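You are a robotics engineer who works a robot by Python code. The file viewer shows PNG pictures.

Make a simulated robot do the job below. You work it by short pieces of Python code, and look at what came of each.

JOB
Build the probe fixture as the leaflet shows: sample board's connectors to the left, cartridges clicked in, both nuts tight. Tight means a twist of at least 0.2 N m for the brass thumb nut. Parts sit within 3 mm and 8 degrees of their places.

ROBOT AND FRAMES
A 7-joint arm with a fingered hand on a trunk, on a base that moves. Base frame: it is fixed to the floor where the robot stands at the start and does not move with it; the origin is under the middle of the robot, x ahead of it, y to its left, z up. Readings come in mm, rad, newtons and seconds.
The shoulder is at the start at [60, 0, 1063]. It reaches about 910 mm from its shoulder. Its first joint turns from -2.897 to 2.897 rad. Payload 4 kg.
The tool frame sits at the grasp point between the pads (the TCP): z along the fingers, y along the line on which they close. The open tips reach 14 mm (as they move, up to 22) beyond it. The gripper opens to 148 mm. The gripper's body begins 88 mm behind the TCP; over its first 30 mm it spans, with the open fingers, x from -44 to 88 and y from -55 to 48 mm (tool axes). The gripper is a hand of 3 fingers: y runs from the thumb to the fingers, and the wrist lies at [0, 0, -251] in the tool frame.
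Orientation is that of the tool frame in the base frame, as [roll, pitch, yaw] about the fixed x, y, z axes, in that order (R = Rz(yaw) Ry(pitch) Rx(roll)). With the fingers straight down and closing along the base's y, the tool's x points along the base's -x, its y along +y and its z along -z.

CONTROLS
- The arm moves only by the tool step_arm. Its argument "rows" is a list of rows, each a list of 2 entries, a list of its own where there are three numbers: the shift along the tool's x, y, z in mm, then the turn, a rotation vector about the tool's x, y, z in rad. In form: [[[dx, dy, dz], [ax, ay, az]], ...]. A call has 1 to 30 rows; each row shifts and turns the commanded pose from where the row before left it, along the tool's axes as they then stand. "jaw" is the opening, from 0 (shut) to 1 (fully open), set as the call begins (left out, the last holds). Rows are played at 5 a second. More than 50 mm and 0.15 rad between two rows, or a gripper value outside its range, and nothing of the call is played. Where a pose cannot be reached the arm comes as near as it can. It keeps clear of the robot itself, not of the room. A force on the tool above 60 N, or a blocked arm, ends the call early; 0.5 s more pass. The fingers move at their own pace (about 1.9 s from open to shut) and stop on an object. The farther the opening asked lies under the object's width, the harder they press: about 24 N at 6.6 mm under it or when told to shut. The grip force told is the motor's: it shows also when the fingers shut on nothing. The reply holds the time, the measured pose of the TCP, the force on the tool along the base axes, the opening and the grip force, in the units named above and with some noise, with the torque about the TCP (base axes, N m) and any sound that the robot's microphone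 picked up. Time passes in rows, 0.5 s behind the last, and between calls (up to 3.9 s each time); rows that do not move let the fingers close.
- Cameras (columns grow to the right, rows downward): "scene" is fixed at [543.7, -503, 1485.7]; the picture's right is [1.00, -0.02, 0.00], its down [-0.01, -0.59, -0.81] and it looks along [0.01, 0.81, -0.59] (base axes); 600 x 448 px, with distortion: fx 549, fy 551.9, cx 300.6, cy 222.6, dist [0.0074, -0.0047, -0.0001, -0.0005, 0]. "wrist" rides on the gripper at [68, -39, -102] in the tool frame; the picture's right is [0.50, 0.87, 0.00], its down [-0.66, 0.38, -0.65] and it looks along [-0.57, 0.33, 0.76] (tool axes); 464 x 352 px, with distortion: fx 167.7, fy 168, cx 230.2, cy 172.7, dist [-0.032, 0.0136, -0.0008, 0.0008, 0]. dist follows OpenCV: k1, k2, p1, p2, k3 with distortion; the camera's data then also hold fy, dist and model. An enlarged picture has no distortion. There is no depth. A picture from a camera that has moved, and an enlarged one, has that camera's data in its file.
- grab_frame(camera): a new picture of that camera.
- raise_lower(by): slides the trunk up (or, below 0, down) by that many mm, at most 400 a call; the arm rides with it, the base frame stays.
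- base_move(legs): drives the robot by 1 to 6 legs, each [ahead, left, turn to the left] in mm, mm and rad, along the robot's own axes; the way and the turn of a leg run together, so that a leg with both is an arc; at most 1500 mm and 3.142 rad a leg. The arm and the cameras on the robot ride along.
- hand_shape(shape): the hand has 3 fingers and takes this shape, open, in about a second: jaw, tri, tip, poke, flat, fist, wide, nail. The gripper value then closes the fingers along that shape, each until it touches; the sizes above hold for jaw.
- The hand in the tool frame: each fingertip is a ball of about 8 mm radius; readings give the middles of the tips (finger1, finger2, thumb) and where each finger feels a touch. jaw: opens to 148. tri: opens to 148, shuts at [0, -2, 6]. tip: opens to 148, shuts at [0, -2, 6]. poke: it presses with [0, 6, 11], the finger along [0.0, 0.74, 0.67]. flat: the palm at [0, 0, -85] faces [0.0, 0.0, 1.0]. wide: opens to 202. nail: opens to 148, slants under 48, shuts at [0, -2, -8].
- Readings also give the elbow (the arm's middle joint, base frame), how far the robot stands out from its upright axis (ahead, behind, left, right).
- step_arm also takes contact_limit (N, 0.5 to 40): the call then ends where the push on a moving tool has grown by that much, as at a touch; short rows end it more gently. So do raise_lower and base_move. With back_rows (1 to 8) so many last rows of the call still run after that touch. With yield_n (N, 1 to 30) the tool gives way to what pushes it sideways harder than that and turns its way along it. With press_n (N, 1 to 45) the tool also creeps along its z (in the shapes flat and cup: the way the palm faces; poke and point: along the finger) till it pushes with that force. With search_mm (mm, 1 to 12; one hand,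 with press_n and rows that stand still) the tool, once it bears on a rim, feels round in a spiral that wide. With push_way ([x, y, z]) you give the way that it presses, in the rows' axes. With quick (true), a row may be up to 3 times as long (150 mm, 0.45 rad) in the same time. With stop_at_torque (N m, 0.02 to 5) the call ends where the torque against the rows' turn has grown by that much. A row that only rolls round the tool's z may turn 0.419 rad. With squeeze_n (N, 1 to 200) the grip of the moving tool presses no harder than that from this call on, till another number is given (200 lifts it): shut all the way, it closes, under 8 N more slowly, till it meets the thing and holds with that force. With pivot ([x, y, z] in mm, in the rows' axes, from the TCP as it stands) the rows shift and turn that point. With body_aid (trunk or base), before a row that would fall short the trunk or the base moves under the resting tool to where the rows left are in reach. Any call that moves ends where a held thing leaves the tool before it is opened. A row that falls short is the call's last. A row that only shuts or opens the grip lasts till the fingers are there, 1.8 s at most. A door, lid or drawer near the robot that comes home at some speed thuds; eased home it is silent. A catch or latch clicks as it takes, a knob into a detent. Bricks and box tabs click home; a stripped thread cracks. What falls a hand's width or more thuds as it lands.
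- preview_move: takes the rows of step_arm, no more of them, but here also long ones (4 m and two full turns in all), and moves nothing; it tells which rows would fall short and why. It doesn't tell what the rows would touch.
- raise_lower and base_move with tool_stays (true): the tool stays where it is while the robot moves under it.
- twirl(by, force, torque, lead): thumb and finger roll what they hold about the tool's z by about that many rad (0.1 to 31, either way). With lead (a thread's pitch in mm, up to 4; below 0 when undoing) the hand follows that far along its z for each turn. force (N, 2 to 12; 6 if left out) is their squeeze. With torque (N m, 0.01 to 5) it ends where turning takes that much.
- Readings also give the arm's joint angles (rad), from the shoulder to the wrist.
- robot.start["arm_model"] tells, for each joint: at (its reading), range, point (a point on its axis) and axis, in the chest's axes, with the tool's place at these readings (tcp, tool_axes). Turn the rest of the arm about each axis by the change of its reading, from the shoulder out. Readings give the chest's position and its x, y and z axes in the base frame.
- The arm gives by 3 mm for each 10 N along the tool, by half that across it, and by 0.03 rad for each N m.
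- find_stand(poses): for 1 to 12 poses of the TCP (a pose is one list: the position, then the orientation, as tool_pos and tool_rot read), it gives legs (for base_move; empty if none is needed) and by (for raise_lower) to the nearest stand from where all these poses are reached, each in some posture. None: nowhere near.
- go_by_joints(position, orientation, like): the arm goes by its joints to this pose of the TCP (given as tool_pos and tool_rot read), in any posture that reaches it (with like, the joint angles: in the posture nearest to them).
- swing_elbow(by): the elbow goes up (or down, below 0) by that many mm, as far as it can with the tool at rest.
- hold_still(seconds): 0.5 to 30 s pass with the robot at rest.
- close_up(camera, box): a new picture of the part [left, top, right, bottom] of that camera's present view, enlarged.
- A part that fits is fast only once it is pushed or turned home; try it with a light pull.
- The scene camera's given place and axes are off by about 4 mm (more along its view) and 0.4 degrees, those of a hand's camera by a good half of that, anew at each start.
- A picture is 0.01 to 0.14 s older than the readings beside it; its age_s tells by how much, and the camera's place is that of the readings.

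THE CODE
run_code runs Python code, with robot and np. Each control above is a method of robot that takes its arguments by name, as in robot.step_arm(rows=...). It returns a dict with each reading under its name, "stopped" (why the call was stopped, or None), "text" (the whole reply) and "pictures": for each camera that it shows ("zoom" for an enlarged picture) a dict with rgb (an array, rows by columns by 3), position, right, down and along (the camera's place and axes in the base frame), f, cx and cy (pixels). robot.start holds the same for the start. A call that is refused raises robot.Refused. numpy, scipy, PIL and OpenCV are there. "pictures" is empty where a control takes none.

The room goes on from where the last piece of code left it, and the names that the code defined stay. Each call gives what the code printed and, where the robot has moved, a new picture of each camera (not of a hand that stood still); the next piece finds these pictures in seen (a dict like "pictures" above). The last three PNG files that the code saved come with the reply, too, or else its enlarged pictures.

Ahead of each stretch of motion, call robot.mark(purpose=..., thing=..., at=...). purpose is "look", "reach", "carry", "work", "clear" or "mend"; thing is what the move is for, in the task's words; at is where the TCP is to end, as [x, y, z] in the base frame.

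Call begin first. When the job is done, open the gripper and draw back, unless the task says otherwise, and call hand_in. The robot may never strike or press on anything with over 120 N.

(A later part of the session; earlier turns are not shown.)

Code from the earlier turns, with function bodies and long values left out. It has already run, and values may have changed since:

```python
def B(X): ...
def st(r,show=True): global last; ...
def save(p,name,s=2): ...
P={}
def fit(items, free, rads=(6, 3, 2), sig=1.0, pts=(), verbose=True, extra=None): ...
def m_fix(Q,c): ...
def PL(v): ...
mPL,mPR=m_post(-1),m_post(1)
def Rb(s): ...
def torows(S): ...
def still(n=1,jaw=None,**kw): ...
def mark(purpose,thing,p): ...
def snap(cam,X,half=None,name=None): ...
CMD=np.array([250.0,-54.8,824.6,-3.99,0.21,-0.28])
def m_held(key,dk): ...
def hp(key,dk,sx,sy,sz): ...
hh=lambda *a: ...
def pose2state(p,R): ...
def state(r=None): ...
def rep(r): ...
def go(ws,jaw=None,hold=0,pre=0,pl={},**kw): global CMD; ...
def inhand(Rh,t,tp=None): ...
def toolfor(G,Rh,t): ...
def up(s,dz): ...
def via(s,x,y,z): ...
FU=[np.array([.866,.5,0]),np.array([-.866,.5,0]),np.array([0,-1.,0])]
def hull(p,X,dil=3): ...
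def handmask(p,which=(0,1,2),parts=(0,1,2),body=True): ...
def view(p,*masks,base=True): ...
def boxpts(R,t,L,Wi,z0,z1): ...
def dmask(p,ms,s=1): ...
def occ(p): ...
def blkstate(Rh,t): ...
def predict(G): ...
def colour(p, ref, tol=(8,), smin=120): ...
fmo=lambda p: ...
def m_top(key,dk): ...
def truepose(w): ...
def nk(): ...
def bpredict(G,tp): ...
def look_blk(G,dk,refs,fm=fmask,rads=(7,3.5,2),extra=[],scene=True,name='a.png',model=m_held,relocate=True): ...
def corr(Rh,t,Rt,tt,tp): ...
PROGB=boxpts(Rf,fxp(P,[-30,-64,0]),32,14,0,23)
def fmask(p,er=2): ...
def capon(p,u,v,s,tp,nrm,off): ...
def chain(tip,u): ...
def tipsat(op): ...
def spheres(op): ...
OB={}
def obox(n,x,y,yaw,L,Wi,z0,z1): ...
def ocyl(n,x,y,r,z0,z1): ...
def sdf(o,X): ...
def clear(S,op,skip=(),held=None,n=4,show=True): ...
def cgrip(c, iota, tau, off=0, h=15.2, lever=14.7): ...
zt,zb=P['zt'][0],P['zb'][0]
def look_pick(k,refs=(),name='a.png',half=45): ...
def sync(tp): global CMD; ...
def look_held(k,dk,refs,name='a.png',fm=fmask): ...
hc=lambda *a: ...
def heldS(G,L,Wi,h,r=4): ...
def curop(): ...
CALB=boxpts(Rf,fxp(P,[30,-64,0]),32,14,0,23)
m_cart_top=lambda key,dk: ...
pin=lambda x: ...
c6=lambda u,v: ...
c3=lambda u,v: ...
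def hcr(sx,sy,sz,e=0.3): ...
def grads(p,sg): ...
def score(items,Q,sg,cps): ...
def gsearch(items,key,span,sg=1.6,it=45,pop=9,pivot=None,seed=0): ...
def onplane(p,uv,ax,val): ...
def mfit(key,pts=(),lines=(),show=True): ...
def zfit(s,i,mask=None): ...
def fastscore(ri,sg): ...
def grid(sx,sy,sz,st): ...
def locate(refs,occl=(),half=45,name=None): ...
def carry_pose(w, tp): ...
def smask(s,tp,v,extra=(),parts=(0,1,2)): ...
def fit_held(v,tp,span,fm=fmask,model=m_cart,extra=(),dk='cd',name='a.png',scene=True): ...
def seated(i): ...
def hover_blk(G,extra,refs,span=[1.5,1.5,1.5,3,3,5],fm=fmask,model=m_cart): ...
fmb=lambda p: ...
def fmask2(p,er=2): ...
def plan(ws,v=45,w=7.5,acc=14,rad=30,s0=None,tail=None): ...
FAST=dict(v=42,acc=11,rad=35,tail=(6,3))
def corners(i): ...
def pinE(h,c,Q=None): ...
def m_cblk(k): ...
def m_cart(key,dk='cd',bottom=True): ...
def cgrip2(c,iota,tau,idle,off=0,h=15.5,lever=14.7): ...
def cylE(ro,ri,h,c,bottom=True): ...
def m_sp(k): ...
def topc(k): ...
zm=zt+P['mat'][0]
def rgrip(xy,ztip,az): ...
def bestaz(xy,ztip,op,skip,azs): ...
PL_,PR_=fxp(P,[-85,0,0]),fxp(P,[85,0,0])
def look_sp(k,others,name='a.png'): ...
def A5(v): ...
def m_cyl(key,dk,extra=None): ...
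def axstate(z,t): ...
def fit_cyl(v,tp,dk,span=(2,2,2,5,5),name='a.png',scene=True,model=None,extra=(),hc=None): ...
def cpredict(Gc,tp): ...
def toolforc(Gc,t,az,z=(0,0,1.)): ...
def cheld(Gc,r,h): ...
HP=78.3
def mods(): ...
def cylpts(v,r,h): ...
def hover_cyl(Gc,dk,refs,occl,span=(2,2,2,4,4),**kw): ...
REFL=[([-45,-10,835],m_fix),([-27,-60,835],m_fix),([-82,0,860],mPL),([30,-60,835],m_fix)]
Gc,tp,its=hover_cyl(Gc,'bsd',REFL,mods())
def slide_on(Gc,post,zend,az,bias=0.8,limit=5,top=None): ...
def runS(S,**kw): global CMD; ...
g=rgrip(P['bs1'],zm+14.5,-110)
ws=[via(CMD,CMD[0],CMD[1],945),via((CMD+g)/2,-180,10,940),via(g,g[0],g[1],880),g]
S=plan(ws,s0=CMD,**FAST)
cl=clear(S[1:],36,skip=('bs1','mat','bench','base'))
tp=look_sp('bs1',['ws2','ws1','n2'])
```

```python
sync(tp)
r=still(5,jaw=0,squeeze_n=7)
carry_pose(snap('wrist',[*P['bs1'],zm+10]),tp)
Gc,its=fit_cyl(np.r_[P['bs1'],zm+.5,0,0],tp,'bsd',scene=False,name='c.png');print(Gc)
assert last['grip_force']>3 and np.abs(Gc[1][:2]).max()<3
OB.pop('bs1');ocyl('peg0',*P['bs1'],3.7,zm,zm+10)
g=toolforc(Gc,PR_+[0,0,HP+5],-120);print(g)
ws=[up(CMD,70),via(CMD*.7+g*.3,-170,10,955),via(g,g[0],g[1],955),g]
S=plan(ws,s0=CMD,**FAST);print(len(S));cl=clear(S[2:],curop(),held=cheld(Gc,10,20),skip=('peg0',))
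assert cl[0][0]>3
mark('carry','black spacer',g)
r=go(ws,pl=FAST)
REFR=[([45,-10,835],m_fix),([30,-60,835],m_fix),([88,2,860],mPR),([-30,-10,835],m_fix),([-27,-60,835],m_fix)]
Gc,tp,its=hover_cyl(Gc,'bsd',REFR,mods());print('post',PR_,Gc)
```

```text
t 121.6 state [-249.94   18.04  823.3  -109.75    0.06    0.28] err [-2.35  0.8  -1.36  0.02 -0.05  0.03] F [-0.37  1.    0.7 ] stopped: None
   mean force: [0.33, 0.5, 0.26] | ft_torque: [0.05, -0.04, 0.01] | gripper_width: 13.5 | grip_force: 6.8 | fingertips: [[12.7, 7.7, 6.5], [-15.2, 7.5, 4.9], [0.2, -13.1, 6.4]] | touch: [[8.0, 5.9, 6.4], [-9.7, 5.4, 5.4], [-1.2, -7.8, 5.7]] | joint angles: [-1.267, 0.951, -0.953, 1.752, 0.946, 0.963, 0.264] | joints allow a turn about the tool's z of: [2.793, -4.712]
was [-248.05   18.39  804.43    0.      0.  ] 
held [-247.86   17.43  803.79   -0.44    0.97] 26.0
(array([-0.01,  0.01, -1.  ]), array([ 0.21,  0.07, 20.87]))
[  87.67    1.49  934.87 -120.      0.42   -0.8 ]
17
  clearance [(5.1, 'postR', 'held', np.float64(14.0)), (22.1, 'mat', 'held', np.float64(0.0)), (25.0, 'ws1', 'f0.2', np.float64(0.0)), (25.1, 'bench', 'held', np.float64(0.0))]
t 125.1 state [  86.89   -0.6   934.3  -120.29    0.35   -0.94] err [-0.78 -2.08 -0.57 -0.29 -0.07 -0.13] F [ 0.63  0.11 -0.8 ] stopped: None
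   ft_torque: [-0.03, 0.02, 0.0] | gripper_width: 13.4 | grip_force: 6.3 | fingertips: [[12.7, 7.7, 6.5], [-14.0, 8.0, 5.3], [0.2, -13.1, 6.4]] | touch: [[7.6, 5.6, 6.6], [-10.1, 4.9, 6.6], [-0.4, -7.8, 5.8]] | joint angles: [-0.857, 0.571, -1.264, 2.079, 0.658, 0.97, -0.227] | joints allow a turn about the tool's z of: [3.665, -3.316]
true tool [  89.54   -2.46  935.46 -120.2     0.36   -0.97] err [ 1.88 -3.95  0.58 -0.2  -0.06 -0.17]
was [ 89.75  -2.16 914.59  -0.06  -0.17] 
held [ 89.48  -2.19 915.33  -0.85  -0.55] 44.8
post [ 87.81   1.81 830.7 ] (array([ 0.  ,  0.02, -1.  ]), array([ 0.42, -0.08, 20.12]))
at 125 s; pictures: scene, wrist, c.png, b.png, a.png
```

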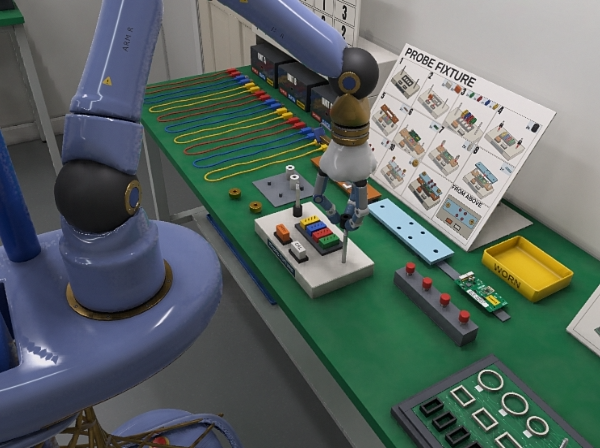

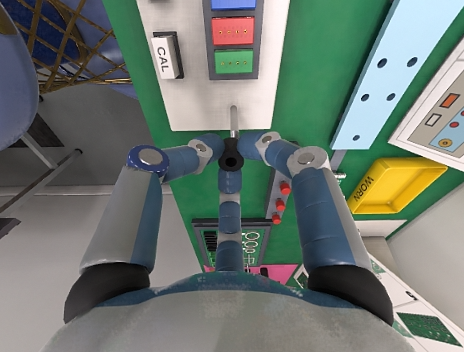

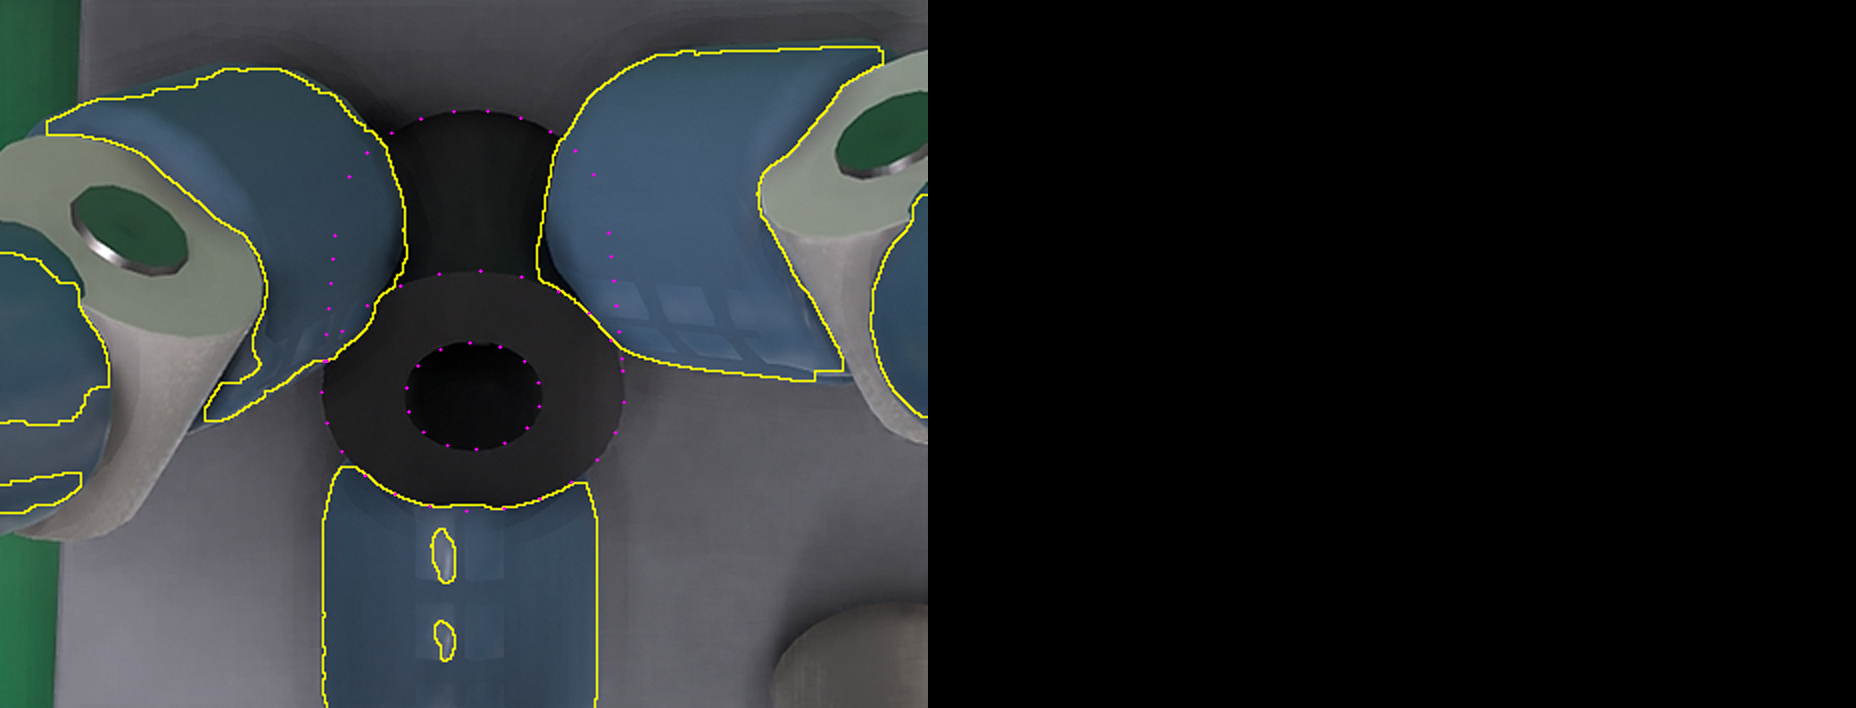

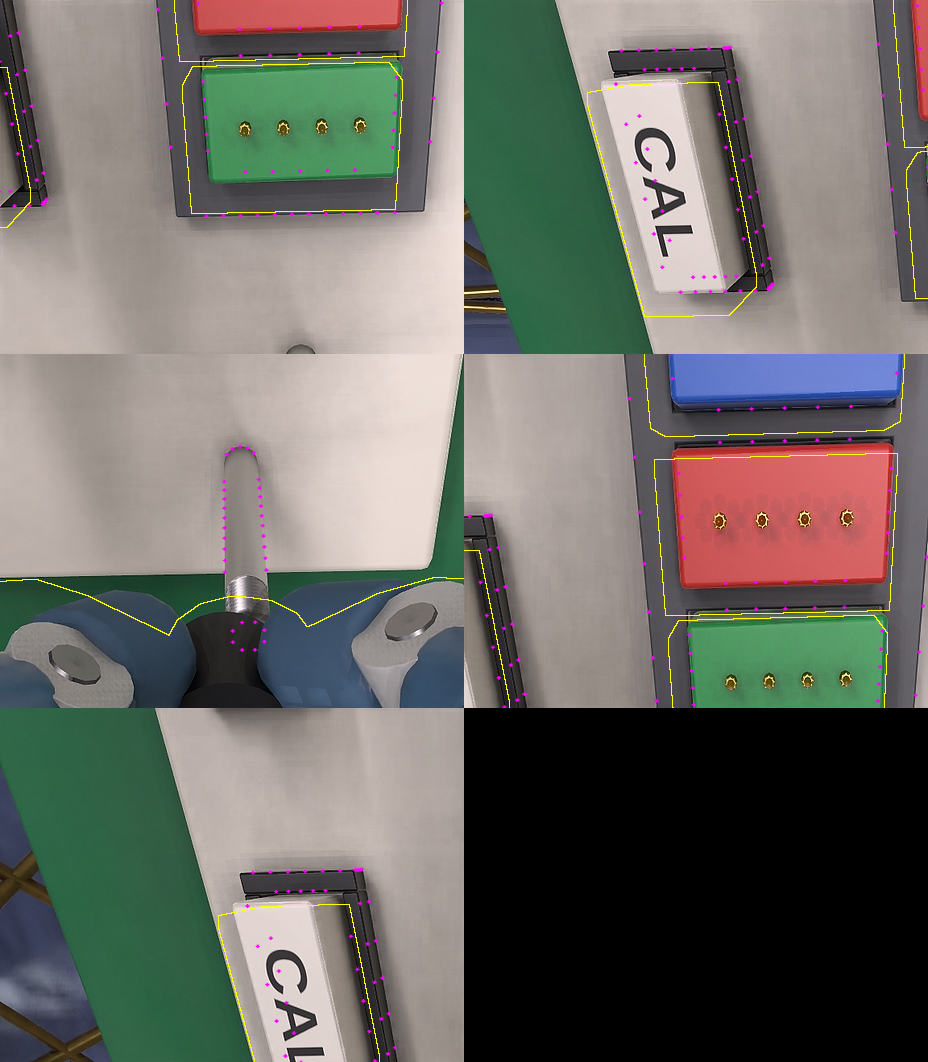

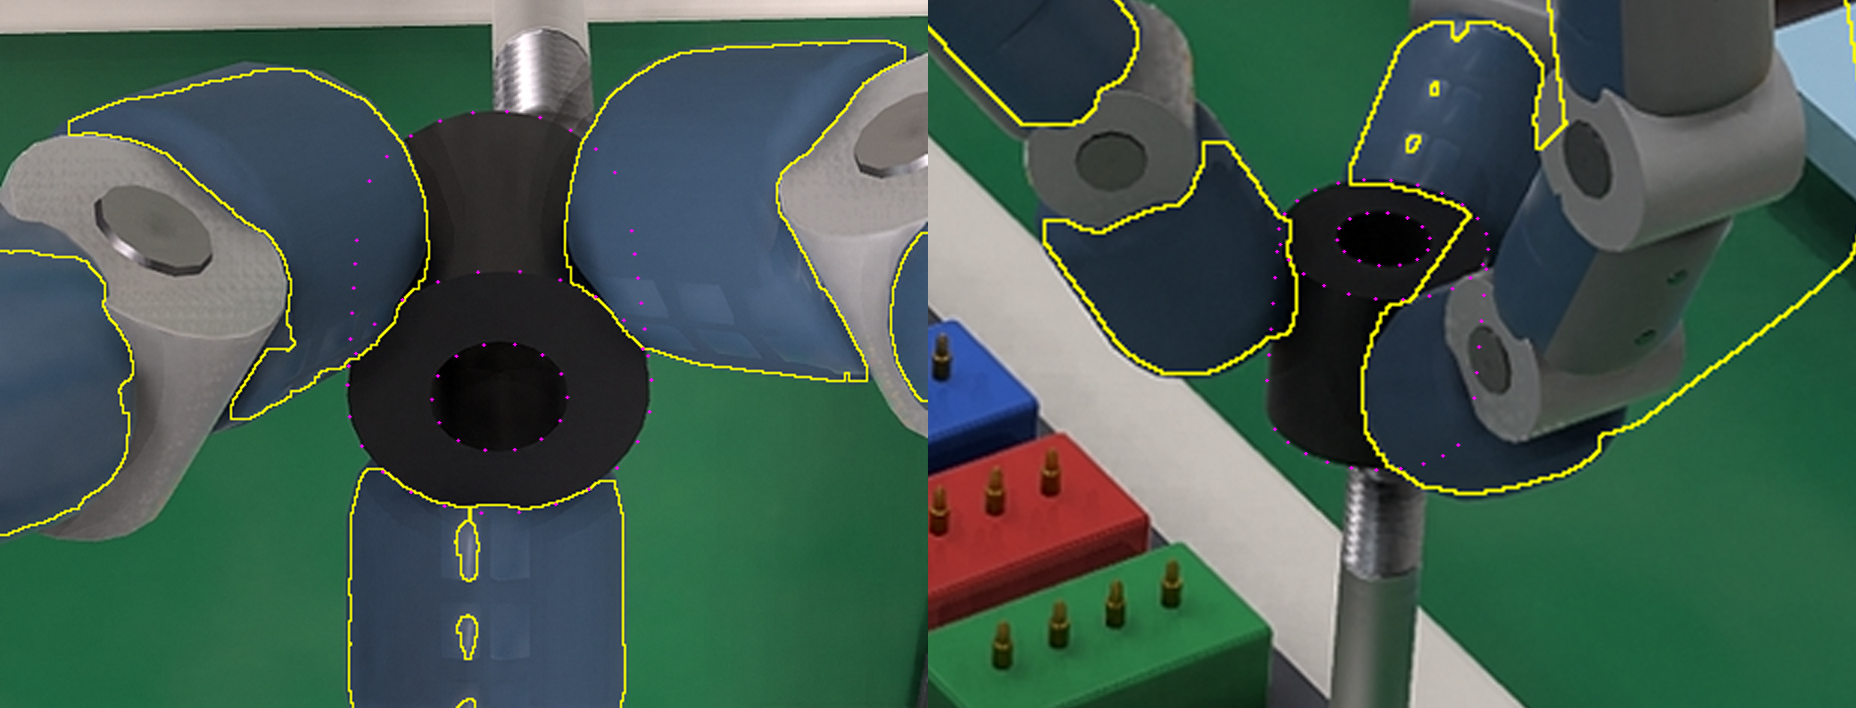

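```python
import inspect
miss=[]
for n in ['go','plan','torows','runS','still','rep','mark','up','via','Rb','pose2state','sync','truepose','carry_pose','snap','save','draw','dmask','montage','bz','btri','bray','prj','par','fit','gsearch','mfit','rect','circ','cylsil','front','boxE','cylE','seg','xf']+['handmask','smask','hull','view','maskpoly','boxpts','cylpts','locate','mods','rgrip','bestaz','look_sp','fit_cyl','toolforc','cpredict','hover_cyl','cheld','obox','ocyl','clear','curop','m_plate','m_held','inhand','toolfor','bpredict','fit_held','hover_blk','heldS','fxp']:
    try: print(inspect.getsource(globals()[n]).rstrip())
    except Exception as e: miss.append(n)
print(miss)
print(list(P.keys()))
```

```text
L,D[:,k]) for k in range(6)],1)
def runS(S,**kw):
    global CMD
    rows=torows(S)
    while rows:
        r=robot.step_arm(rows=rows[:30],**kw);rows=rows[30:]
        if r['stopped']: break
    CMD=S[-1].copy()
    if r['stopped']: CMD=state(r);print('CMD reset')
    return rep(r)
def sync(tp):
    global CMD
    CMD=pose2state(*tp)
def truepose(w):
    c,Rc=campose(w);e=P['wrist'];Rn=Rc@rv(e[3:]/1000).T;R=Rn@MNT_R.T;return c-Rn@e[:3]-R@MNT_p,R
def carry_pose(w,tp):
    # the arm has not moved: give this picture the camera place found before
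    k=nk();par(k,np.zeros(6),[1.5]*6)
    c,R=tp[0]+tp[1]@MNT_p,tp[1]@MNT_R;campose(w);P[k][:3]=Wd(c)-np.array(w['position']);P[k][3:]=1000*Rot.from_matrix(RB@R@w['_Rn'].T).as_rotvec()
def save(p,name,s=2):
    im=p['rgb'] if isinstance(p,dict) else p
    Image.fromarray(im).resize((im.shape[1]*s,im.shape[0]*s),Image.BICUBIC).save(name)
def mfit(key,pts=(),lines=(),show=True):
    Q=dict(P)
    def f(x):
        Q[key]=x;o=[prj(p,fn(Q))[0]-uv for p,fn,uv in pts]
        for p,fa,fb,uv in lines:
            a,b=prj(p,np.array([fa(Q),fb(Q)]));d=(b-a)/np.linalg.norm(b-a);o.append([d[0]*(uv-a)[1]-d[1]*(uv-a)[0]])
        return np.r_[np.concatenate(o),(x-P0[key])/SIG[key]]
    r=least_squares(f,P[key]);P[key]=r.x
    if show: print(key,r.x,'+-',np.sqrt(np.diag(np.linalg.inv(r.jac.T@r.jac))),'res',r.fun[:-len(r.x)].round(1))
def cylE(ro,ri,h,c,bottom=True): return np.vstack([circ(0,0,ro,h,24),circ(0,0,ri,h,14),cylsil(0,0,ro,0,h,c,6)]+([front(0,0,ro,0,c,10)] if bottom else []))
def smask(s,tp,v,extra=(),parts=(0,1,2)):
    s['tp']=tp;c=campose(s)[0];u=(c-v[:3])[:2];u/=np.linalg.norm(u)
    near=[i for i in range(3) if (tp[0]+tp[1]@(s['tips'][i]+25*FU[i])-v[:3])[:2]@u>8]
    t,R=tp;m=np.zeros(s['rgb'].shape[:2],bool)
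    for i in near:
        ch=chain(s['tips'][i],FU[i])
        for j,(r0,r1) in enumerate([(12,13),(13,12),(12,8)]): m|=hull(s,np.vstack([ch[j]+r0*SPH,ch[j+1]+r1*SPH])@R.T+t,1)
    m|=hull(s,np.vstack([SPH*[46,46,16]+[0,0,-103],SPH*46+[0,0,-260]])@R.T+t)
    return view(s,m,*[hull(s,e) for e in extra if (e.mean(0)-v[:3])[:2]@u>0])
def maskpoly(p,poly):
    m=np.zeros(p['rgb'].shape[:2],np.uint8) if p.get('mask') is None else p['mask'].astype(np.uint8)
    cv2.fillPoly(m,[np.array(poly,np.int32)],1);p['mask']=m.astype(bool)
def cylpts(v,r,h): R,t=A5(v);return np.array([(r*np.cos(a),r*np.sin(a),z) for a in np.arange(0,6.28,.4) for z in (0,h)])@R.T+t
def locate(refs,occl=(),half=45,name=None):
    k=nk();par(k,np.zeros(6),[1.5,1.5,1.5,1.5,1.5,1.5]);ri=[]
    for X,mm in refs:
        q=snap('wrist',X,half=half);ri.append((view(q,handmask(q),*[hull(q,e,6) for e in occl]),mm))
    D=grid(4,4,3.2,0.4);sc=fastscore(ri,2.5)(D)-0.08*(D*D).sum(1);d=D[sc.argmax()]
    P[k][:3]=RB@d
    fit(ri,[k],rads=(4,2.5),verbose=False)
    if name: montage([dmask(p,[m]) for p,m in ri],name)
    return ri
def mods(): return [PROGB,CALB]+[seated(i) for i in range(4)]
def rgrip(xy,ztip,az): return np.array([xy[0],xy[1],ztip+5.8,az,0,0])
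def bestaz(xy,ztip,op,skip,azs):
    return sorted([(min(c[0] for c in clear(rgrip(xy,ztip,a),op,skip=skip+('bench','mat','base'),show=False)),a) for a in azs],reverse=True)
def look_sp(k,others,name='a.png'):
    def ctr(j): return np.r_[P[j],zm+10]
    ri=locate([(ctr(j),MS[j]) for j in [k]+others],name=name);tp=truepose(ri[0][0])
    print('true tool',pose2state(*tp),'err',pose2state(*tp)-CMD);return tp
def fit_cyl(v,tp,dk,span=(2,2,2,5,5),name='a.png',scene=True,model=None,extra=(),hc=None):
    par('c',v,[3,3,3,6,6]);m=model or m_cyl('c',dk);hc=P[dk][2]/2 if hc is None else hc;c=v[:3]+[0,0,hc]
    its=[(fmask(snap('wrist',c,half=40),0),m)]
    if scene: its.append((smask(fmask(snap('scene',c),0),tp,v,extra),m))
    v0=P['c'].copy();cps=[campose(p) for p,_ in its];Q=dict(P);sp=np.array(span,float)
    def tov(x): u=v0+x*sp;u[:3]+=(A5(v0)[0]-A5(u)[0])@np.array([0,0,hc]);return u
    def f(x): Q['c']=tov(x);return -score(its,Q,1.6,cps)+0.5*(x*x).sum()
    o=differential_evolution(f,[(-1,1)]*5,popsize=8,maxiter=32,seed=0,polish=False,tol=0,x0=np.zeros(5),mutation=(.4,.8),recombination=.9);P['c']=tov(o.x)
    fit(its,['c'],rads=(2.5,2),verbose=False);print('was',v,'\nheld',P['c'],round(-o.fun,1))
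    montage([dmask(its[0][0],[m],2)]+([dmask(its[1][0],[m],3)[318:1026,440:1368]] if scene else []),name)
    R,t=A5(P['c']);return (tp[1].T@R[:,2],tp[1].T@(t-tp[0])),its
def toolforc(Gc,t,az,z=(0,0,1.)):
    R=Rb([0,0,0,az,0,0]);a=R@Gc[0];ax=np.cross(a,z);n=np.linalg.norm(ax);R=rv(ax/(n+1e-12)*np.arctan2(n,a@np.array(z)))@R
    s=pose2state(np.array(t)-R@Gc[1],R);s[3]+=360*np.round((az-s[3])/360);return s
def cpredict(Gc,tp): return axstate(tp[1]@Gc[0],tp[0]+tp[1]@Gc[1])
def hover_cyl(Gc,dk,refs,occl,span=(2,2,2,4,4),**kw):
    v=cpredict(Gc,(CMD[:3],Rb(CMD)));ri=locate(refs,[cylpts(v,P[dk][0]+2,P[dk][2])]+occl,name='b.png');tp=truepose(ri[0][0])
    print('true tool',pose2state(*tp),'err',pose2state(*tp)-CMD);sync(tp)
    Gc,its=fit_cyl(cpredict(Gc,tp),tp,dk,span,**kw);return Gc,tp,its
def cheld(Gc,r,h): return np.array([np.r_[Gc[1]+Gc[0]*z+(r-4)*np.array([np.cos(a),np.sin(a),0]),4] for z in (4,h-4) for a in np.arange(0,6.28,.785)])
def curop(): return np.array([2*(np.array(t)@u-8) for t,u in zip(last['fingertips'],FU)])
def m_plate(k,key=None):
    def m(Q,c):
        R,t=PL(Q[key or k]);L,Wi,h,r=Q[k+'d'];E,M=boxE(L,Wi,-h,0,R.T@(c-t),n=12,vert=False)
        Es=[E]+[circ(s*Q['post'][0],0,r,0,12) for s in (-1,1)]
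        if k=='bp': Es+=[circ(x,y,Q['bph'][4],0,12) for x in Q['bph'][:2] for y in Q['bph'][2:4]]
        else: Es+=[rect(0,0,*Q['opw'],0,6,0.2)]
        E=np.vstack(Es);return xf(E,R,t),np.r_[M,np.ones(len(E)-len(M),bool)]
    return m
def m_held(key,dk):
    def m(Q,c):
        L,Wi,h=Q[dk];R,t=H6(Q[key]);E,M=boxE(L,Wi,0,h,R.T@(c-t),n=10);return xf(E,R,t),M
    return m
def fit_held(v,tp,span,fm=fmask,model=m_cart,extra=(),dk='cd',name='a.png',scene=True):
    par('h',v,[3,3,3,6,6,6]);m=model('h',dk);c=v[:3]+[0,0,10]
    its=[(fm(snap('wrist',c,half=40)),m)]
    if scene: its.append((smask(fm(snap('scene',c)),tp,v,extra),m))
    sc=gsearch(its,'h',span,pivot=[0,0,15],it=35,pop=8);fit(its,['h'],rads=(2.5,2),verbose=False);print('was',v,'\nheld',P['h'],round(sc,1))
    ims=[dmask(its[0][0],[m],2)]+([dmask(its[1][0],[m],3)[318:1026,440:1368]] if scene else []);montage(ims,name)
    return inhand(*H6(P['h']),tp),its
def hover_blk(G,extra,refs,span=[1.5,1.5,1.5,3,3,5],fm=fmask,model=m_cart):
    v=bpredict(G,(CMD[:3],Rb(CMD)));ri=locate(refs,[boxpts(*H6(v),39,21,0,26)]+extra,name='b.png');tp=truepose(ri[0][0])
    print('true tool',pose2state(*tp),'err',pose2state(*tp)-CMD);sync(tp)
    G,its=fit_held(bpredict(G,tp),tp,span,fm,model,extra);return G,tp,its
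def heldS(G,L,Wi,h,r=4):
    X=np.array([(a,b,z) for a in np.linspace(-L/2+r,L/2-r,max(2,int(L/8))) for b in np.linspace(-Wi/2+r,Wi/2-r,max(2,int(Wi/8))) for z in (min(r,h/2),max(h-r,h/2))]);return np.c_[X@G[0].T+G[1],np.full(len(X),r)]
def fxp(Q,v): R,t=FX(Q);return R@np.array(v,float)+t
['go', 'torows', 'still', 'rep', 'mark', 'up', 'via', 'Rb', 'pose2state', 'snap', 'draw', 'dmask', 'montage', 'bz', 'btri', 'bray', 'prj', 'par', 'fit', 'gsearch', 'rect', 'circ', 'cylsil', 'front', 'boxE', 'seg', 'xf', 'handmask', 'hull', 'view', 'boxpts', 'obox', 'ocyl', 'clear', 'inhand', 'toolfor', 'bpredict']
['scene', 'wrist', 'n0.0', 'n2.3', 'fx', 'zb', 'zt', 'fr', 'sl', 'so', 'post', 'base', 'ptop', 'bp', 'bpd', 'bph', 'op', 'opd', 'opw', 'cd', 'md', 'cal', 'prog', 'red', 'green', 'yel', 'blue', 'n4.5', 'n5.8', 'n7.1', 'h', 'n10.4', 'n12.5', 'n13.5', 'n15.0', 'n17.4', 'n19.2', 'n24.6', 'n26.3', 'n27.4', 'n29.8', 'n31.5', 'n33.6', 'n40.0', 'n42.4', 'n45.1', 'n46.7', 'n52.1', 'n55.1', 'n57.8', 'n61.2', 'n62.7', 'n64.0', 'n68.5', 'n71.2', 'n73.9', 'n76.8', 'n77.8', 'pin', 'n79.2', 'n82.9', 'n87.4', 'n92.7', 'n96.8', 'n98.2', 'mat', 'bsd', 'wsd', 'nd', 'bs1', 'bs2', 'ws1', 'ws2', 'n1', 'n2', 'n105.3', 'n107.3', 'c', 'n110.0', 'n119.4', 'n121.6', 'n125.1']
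at 125 s; pictures: none, as the robot has not moved
```

```python
mark('carry','black spacer',PR_+[0,0,20]); r=slide_on(Gc,PR_,zb+0.8,-120,bias=0.85)
print(CMD, r['stopped'])
s=snap('scene',PR_+[0,0,30],half=45,name='a.png')
```

```text
step [-1.22  3.1  -4.84  0.2   0.86  0.55]
t 130.0 state [  84.44    4.5   852.2  -120.01    1.18   -0.55] err [-3.76  3.57  0.58 -0.01 -0.04 -0.12] F [ 1.01 -2.95  1.9 ] stopped: None
   ft_torque: [-0.05, 0.06, -0.03] | gripper_width: 13.4 | grip_force: 7.1 | fingertips: [[12.5, 6.4, 5.8], [-15.0, 8.5, 6.2], [-0.1, -15.7, 6.2]] | touch: [[7.1, 5.8, 6.6], [-10.4, 5.1, 5.3], [-0.7, -9.0, 5.9]] | joint angles: [-0.679, 0.696, -1.026, 2.135, 0.876, 0.789, -0.386] | joints allow a turn about the tool's z of: [3.665, -4.363]
[  88.19    0.94  851.62 -120.      1.22   -0.42] None
at 130 s; pictures: scene, wrist, a.png
```

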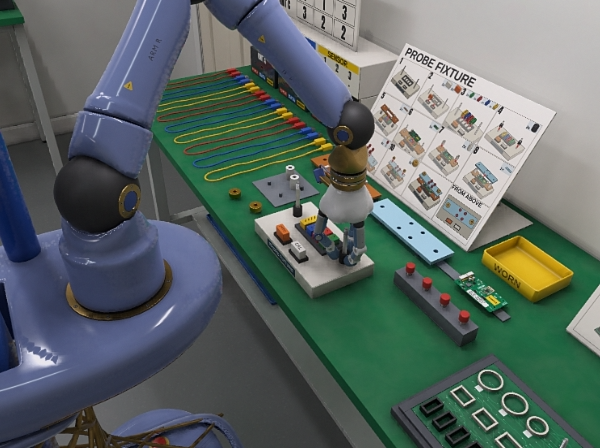

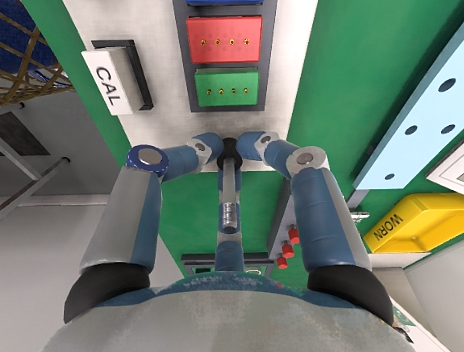

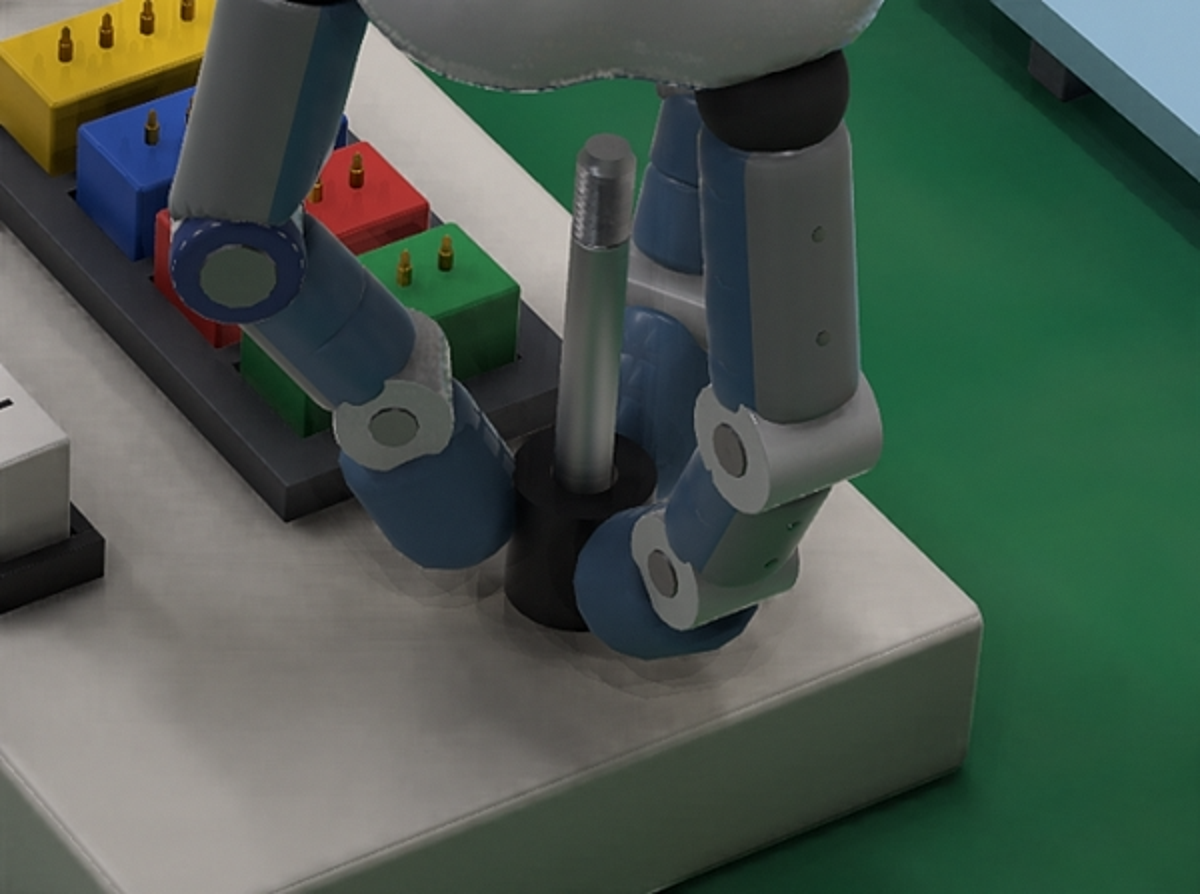

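```python
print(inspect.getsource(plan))
print(P['op'],P['opd'],P['opw'],P['bp'],P['bpd'],P['md'],P['cd'],P['fr'],P['base'])
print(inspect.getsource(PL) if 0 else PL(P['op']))
for k,v in OB.items(): print(k,np.round(v[1:] if isinstance(v[0],str) else v,1) if not isinstance(v,dict) else v)
```

```text
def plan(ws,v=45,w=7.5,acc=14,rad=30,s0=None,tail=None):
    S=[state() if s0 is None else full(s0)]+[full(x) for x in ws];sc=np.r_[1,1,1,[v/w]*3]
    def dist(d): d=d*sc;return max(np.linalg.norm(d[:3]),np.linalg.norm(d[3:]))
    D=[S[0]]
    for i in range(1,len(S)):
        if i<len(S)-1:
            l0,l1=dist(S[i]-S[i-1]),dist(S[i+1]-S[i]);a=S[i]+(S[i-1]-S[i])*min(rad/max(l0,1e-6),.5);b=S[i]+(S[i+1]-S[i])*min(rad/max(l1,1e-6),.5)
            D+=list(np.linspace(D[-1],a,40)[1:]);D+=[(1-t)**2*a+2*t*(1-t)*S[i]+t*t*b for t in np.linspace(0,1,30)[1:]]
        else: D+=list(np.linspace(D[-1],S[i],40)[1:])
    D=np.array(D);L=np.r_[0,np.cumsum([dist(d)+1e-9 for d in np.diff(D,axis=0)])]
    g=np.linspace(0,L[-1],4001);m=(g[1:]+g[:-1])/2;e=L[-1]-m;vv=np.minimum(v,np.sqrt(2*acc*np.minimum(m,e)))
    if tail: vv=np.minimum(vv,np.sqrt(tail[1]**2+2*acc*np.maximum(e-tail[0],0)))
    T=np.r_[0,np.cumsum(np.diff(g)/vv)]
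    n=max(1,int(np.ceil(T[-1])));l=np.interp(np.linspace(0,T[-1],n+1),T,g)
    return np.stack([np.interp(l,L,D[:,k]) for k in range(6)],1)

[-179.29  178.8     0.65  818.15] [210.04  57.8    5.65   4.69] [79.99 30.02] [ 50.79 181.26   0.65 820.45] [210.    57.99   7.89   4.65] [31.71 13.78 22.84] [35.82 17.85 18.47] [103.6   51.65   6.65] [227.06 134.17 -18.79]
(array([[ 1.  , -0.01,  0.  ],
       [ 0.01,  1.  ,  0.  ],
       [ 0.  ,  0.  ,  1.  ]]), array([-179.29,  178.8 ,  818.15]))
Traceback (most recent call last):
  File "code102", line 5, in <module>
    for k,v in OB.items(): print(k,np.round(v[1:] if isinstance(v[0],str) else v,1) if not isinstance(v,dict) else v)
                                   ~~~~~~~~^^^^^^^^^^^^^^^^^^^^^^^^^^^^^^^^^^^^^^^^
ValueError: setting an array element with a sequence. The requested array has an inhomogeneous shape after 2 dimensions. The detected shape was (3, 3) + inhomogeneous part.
at 130 s; pictures: none, as the robot has not moved
```

```python
for k,v in OB.items(): print(k,[np.round(x,1).tolist() if not isinstance(x,str) else x for x in v if np.ndim(x)<2])
import dis
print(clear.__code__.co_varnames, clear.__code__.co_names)
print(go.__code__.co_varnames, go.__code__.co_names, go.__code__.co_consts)
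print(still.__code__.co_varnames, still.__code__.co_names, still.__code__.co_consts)
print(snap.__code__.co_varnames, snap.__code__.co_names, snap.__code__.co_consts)
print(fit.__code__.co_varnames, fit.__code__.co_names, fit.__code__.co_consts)
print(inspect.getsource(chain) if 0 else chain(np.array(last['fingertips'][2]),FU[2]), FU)
```

```text
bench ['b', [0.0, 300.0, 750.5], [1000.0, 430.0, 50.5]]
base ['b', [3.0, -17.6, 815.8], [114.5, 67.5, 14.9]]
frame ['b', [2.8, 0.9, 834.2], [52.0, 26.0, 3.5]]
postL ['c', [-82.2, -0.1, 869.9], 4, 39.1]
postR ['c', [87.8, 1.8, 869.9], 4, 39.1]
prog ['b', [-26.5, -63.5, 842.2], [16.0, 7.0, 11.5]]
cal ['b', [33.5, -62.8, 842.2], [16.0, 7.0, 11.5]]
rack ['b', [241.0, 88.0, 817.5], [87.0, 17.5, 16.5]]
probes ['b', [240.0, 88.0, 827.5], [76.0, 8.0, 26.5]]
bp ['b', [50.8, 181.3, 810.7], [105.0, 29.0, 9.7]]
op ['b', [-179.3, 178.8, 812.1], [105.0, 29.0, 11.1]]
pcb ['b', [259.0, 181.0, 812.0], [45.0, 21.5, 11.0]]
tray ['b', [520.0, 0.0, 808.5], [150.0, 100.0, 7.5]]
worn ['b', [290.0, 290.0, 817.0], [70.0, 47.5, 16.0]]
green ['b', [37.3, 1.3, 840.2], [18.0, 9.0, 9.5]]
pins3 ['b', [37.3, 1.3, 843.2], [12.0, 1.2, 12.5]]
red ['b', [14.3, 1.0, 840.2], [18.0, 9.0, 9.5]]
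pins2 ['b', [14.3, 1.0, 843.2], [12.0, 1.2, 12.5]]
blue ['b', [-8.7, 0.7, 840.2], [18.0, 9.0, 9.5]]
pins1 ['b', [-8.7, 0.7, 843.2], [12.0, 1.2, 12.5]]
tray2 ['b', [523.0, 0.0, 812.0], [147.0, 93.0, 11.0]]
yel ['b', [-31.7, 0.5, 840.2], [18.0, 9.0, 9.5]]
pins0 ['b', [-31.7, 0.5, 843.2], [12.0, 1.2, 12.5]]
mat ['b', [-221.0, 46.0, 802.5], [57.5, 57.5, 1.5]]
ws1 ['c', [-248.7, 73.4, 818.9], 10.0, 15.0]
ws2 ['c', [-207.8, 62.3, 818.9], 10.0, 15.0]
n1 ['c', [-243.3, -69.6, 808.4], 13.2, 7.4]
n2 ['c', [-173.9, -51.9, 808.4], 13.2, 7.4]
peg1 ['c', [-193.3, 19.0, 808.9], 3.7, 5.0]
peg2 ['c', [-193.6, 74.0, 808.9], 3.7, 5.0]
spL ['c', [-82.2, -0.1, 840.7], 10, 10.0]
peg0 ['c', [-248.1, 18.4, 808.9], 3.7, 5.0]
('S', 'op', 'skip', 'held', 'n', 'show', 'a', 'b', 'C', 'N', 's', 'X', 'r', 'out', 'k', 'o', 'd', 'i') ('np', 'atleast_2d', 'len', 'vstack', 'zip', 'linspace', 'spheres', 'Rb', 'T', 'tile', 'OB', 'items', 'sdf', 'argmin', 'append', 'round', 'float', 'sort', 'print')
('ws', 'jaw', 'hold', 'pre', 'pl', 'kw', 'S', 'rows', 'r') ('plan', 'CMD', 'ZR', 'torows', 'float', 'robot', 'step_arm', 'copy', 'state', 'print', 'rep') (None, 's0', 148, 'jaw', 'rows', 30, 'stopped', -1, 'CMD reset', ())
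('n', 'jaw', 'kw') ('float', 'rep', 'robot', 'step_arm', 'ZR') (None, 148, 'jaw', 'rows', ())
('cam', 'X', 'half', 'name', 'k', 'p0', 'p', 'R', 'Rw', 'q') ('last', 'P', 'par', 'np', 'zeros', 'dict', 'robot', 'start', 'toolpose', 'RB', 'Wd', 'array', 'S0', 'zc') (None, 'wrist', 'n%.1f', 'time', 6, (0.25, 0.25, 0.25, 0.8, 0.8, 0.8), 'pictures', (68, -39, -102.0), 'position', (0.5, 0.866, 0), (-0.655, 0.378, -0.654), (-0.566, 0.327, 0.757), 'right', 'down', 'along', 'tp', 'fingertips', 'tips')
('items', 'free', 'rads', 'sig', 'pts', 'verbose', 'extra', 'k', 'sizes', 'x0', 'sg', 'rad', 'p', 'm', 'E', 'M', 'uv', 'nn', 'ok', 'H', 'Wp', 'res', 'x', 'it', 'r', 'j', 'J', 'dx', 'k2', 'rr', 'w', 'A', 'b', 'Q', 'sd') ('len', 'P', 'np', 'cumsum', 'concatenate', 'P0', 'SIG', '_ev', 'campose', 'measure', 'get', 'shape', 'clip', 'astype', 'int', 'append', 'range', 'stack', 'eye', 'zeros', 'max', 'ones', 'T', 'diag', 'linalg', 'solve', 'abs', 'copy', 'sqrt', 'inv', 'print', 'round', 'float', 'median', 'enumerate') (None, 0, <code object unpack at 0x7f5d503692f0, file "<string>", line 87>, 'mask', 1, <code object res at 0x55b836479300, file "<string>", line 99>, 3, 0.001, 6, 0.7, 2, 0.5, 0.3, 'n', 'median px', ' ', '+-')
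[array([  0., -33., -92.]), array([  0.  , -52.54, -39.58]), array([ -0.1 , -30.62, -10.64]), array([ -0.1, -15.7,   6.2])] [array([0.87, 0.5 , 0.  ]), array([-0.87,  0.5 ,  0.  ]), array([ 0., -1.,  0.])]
at 130 s; pictures: none, as the robot has not moved
```

```python
for i,z in enumerate(range(0,300,30)): obox('leaf%d'%i,-60,246+0.3*z+20,0,440,40,zt+z,zt+z+30)
ocyl('spR',*PR_[:2],10,zb,zb+20)
def pgrip(c,yaw,W,ztip,dx=0):
    az=-90+yaw;u=np.array([np.cos(np.radians(az)),np.sin(np.radians(az))]);R=(W+16)/1.5
    return np.r_[np.array(c[:2])-u*R/4+dx*np.array([-u[1],u[0]]),ztip+5.8,az,0,0]
gO=pgrip(P['op'],P['op'][2],58,P['op'][3]-3.2);print(gO)
print(clear(gO,112,skip=('op',)))
print(clear(up(gO,0),112))
w=[up(CMD,95),np.r_[-60,110,965,-100,0,0],up(gO,75),up(gO,14)]
S=plan(w,s0=CMD,**FAST);print(S.round(0))
for i in range(len(S)-1):
    op=min(112,36+78*max(0,(i+1)*0.2))
    print(i,round(op),clear(S[i:i+2],op,show=False)[:3])
```

```text
[-179.43  191.13  820.75  -89.35    0.      0.  ]
  clearance [(6.0, 'bench', 'f0.2', np.float64(0.0)), (10.5, 'leaf0', 'f1.2', np.float64(0.0)), (17.7, 'mat', 'f2.2', np.float64(0.0)), (18.6, 'leaf1', 'f1.2', np.float64(0.0))]
[(6.0, 'bench', 'f0.2', np.float64(0.0)), (10.5, 'leaf0', 'f1.2', np.float64(0.0)), (17.7, 'mat', 'f2.2', np.float64(0.0)), (18.6, 'leaf1', 'f1.2', np.float64(0.0)), (28.6, 'leaf2', 'f1.1', np.float64(0.0)), (42.1, 'peg2', 'f2.2', np.float64(0.0)), (42.6, 'leaf3', 'f1.0', np.float64(0.0)), (46.9, 'leaf4', 'body', np.float64(0.0)), (47.7, 'ws2', 'f2.2', np.float64(0.0)), (55.9, 'leaf5', 'body', np.float64(0.0)), (60.3, 'bp', 'f1.2', np.float64(0.0)), (64.9, 'leaf6', 'body', np.float64(0.0)), (65.4, 'ws1', 'f2.2', np.float64(0.0)), (69.8, 'leaf7', 'wrist', np.float64(0.0)), (74.9, 'leaf8', 'wrist', np.float64(0.0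)), (83.9, 'leaf9', 'wrist', np.float64(0.0)), (89.9, 'base', 'f2.2', np.float64(0.0)), (94.3, 'peg1', 'f2.2', np.float64(0.0)), (114.1, 'peg0', 'f2.2', np.float64(0.0)), (136.4, 'spL', 'f2.2', np.float64(0.0)), (142.4, 'postL', 'f2.2', np.float64(0.0)), (151.0, 'frame', 'f2.2', np.float64(0.0)), (153.6, 'n2', 'f2.2', np.float64(0.0)), (162.7, 'yel', 'f2.2', np.float64(0.0)), (172.5, 'pins0', 'f2.2', np.float64(0.0)), (181.2, 'blue', 'f2.2', np.float64(0.0)), (181.5, 'n1', 'f2.2', np.float64(0.0)), (191.1, 'pins1', 'f2.2', np.float64(0.0)), (200.7, 'red', 'f2.2', np.float64(0.0)), (210.5, 'pins2', 'f2.2', np.float64(0.0)), (215.4, 'prog', 'f2.2', np.float64(0.0)), (220.8, 'green', 'f2.2', np.float64(0.0)), (230.5, 'pins3', 'f2.2', np.float64(0.0)), (255.3, 'cal', 'f2.2', np.float64(0.0)), (272.1, 'spR', 'f2.2', np.float64(0.0)), (278.1, 'postR', 'f2.2', np.float64(0.0)), (289.9, 'rack', 'f1.2', np.float64(0.0)), (302.9, 'probes', 'f1.2', np.float64(0.0)), (325.8, 'pcb', 'f1.2', np.float64(0.0)), (331.4, 'worn', 'f1.2', np.float64(0.0)), (496.4, 'tray', 'f1.2', np.float64(0.0)), (503.8, 'tray2', 'f1.2', np.float64(0.0))]
  clearance [(6.0, 'bench', 'f0.2', np.float64(0.0)), (6.4, 'op', 'f1.2', np.float64(0.0)), (10.5, 'leaf0', 'f1.2', np.float64(0.0)), (17.7, 'mat', 'f2.2', np.float64(0.0))]
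[(6.0, 'bench', 'f0.2', np.float64(0.0)), (6.4, 'op', 'f1.2', np.float64(0.0)), (10.5, 'leaf0', 'f1.2', np.float64(0.0)), (17.7, 'mat', 'f2.2', np.float64(0.0)), (18.6, 'leaf1', 'f1.2', np.float64(0.0)), (28.6, 'leaf2', 'f1.1', np.float64(0.0)), (42.1, 'peg2', 'f2.2', np.float64(0.0)), (42.6, 'leaf3', 'f1.0', np.float64(0.0)), (46.9, 'leaf4', 'body', np.float64(0.0)), (47.7, 'ws2', 'f2.2', np.float64(0.0)), (55.9, 'leaf5', 'body', np.float64(0.0)), (60.3, 'bp', 'f1.2', np.float64(0.0)), (64.9, 'leaf6', 'body', np.float64(0.0)), (65.4, 'ws1', 'f2.2', np.float64(0.0)), (69.8, 'leaf7', 'wrist', np.float64(0.0)), (74.9, 'leaf8', 'wrist', np.float64(0.0)), (83.9, 'leaf9', 'wrist', np.float64(0.0)), (89.9, 'base', 'f2.2', np.float64(0.0)), (94.3, 'peg1', 'f2.2', np.float64(0.0)), (114.1, 'peg0', 'f2.2', np.float64(0.0)), (136.4, 'spL', 'f2.2', np.float64(0.0)), (142.4, 'postL', 'f2.2', np.float64(0.0)), (151.0, 'frame', 'f2.2', np.float64(0.0)), (153.6, 'n2', 'f2.2', np.float64(0.0)), (162.7, 'yel', 'f2.2', np.float64(0.0)), (172.5, 'pins0', 'f2.2', np.float64(0.0)), (181.2, 'blue', 'f2.2', np.float64(0.0)), (181.5, 'n1', 'f2.2', np.float64(0.0)), (191.1, 'pins1', 'f2.2', np.float64(0.0)), (200.7, 'red', 'f2.2', np.float64(0.0)), (210.5, 'pins2', 'f2.2', np.float64(0.0)), (215.4, 'prog', 'f2.2', np.float64(0.0)), (220.8, 'green', 'f2.2', np.float64(0.0)), (230.5, 'pins3', 'f2.2', np.float64(0.0)), (255.3, 'cal', 'f2.2', np.float64(0.0)), (272.1, 'spR', 'f2.2', np.float64(0.0)), (278.1, 'postR', 'f2.2', np.float64(0.0)), (289.9, 'rack', 'f1.2', np.float64(0.0)), (302.9, 'probes', 'f1.2', np.float64(0.0)), (325.8, 'pcb', 'f1.2', np.float64(0.0)), (331.4, 'worn', 'f1.2', np.float64(0.0)), (496.4, 'tray', 'f1.2', np.float64(0.0)), (503.8, 'tray2', 'f1.2', np.float64(0.0))]
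[[  88.    1.  852. -120.    1.   -0.]
 [  88.    1.  858. -120.    1.   -0.]
 [  88.    1.  874. -120.    1.   -0.]
 [  88.    1.  902. -120.    1.   -0.]
 [  81.    6.  938. -119.    1.   -0.]
 [  50.   29.  951. -115.    1.   -0.]
 [  17.   53.  955. -110.    1.   -0.]
 [ -17.   78.  960. -106.    0.   -0.]
 [ -50.  103.  962. -101.    0.   -0.]
 [ -83.  126.  951.  -98.    0.   -0.]
 [-114.  147.  933.  -95.    0.    0.]
 [-146.  168.  915.  -92.    0.    0.]
 [-172.  186.  893.  -90.    0.    0.]
 [-179.  191.  866.  -89.    0.    0.]
 [-179.  191.  848.  -89.    0.    0.]
 [-179.  191.  840.  -89.    0.    0.]
 [-179.  191.  837.  -89.    0.    0.]
 [-179.  191.  835.  -89.    0.    0.]]
0 52 [(6.4, 'base', 'f2.2', np.float64(0.0)), (10.2, 'frame', 'f2.2', np.float64(0.0)), (14.9, 'cal', 'f2.2', np.float64(0.0))]
1 67 [(12.1, 'base', 'f2.2', np.float64(0.0)), (12.8, 'frame', 'f2.2', np.float64(0.0)), (13.6, 'cal', 'f2.2', np.float64(0.0))]
2 83 [(16.1, 'cal', 'f2.2', np.float64(0.0)), (27.1, 'green', 'f2.2', np.float64(0.0)), (27.4, 'frame', 'f2.2', np.float64(0.0))]
3 98 [(35.2, 'cal', 'f2.2', np.float64(0.0)), (42.5, 'postR', 'f1.2', np.float64(0.6)), (48.9, 'green', 'f2.2', np.float64(0.0))]
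4 112 [(43.5, 'postR', 'f1.2', np.float64(0.6)), (69.9, 'cal', 'f2.2', np.float64(0.0)), (77.9, 'pins3', 'f2.2', np.float64(0.0))]
5 112 [(45.0, 'postR', 'f1.2', np.float64(0.0)), (75.2, 'postL', 'f2.2', np.float64(1.0)), (82.7, 'pins2', 'f2.2', np.float64(0.2))]
6 112 [(56.5, 'postL', 'f2.2', np.float64(1.0)), (63.8, 'postR', 'f1.2', np.float64(0.0)), (85.2, 'pins1', 'f2.2', np.float64(0.0))]
7 112 [(52.5, 'postL', 'f2.2', np.float64(0.6)), (89.8, 'pins0', 'f2.2', np.float64(0.0)), (92.7, 'pins1', 'f2.2', np.float64(0.0))]
8 112 [(53.7, 'postL', 'f2.2', np.float64(0.2)), (100.1, 'pins0', 'f2.2', np.float64(0.0)), (100.2, 'spL', 'f2.2', np.float64(0.6))]
9 112 [(61.7, 'postL', 'f2.2', np.float64(0.0)), (80.1, 'leaf2', 'f0.2', np.float64(1.0)), (80.5, 'leaf3', 'f0.2', np.float64(1.0))]
10 112 [(56.3, 'leaf2', 'f0.2', np.float64(1.0)), (58.7, 'leaf3', 'f0.2', np.float64(1.0)), (63.6, 'leaf1', 'f0.2', np.float64(1.0))]
11 112 [(36.1, 'leaf2', 'f0.2', np.float64(1.0)), (37.3, 'leaf1', 'f0.2', np.float64(1.0)), (42.2, 'leaf3', 'f0.2', np.float64(1.0))]
12 112 [(22.5, 'leaf1', 'f1.2', np.float64(1.0)), (27.6, 'leaf2', 'f1.2', np.float64(1.0)), (28.8, 'leaf0', 'f1.2', np.float64(1.0))]
13 112 [(16.3, 'op', 'f1.2', np.float64(1.0)), (16.8, 'leaf0', 'f1.2', np.float64(1.0)), (18.8, 'leaf1', 'f1.2', np.float64(1.0))]
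14 112 [(11.2, 'op', 'f1.2', np.float64(1.0)), (14.5, 'leaf0', 'f1.2', np.float64(1.0)), (18.6, 'leaf1', 'f1.2', np.float64(0.6))]
15 112 [(9.5, 'op', 'f1.2', np.float64(1.0)), (13.9, 'leaf0', 'f1.2', np.float64(1.0)), (18.6, 'leaf1', 'f1.2', np.float64(0.0))]
16 112 [(8.4, 'op', 'f1.2', np.float64(1.0)), (13.5, 'leaf0', 'f1.2', np.float64(1.0)), (18.6, 'leaf1', 'f1.2', np.float64(0.0))]
at 130 s; pictures: none, as the robot has not moved
```

```python
mark('clear','black spacer',up(CMD,90)[:3]);still(1,jaw=36)
mark('reach','orange carrier plate',gO[:3])
w=[up(CMD,90),np.r_[-60,110,955,-100,0,0],up(gO,70),up(gO,12)]
r=go(w,jaw=110,pl=FAST)
s=snap('scene',P['op'][[0,1,3]],half=70,name='a.png');s2=snap('scene',np.r_[3,0,zb+20],half=80,name='b.png')
```

```text
t 131.5 state [  84.26    4.6   852.   -119.95    1.21   -0.5 ] err [-3.93  3.67  0.38  0.05 -0.01 -0.07] F [ 0.15  0.49 -0.3 ] stopped: None
   mean force: [-0.47, -0.5, 0.02] | ft_torque: [0.0, -0.01, 0.03] | gripper_width: 35.6 | grip_force: 0.1 | fingertips: [[23.0, 12.9, 6.3], [-23.1, 13.3, 5.6], [0.1, -25.8, 5.7]] | joint angles: [-0.677, 0.695, -1.025, 2.136, 0.876, 0.787, -0.387] | joints allow a turn about the tool's z of: [3.665, -4.363]
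t 135.3 state [-184.23  193.66  832.5   -89.58    0.03    0.17] err [-4.8   2.53 -0.25 -0.23  0.03  0.17] F [ 0.44 -0.24  0.1 ] stopped: None
   ft_torque: [-0.01, 0.0, -0.01] | gripper_width: 108.3 | grip_force: 0.0 | fingertips: [[55.6, 32.6, 6.0], [-55.0, 32.2, 5.8], [0.0, -62.9, 5.9]] | joint angles: [-0.716, 1.164, -0.819, 1.054, 0.799, 1.213, -0.037] | joints allow a turn about the tool's z of: [3.142, -3.665]
at 135 s; pictures: scene, wrist, a.png, b.png
```

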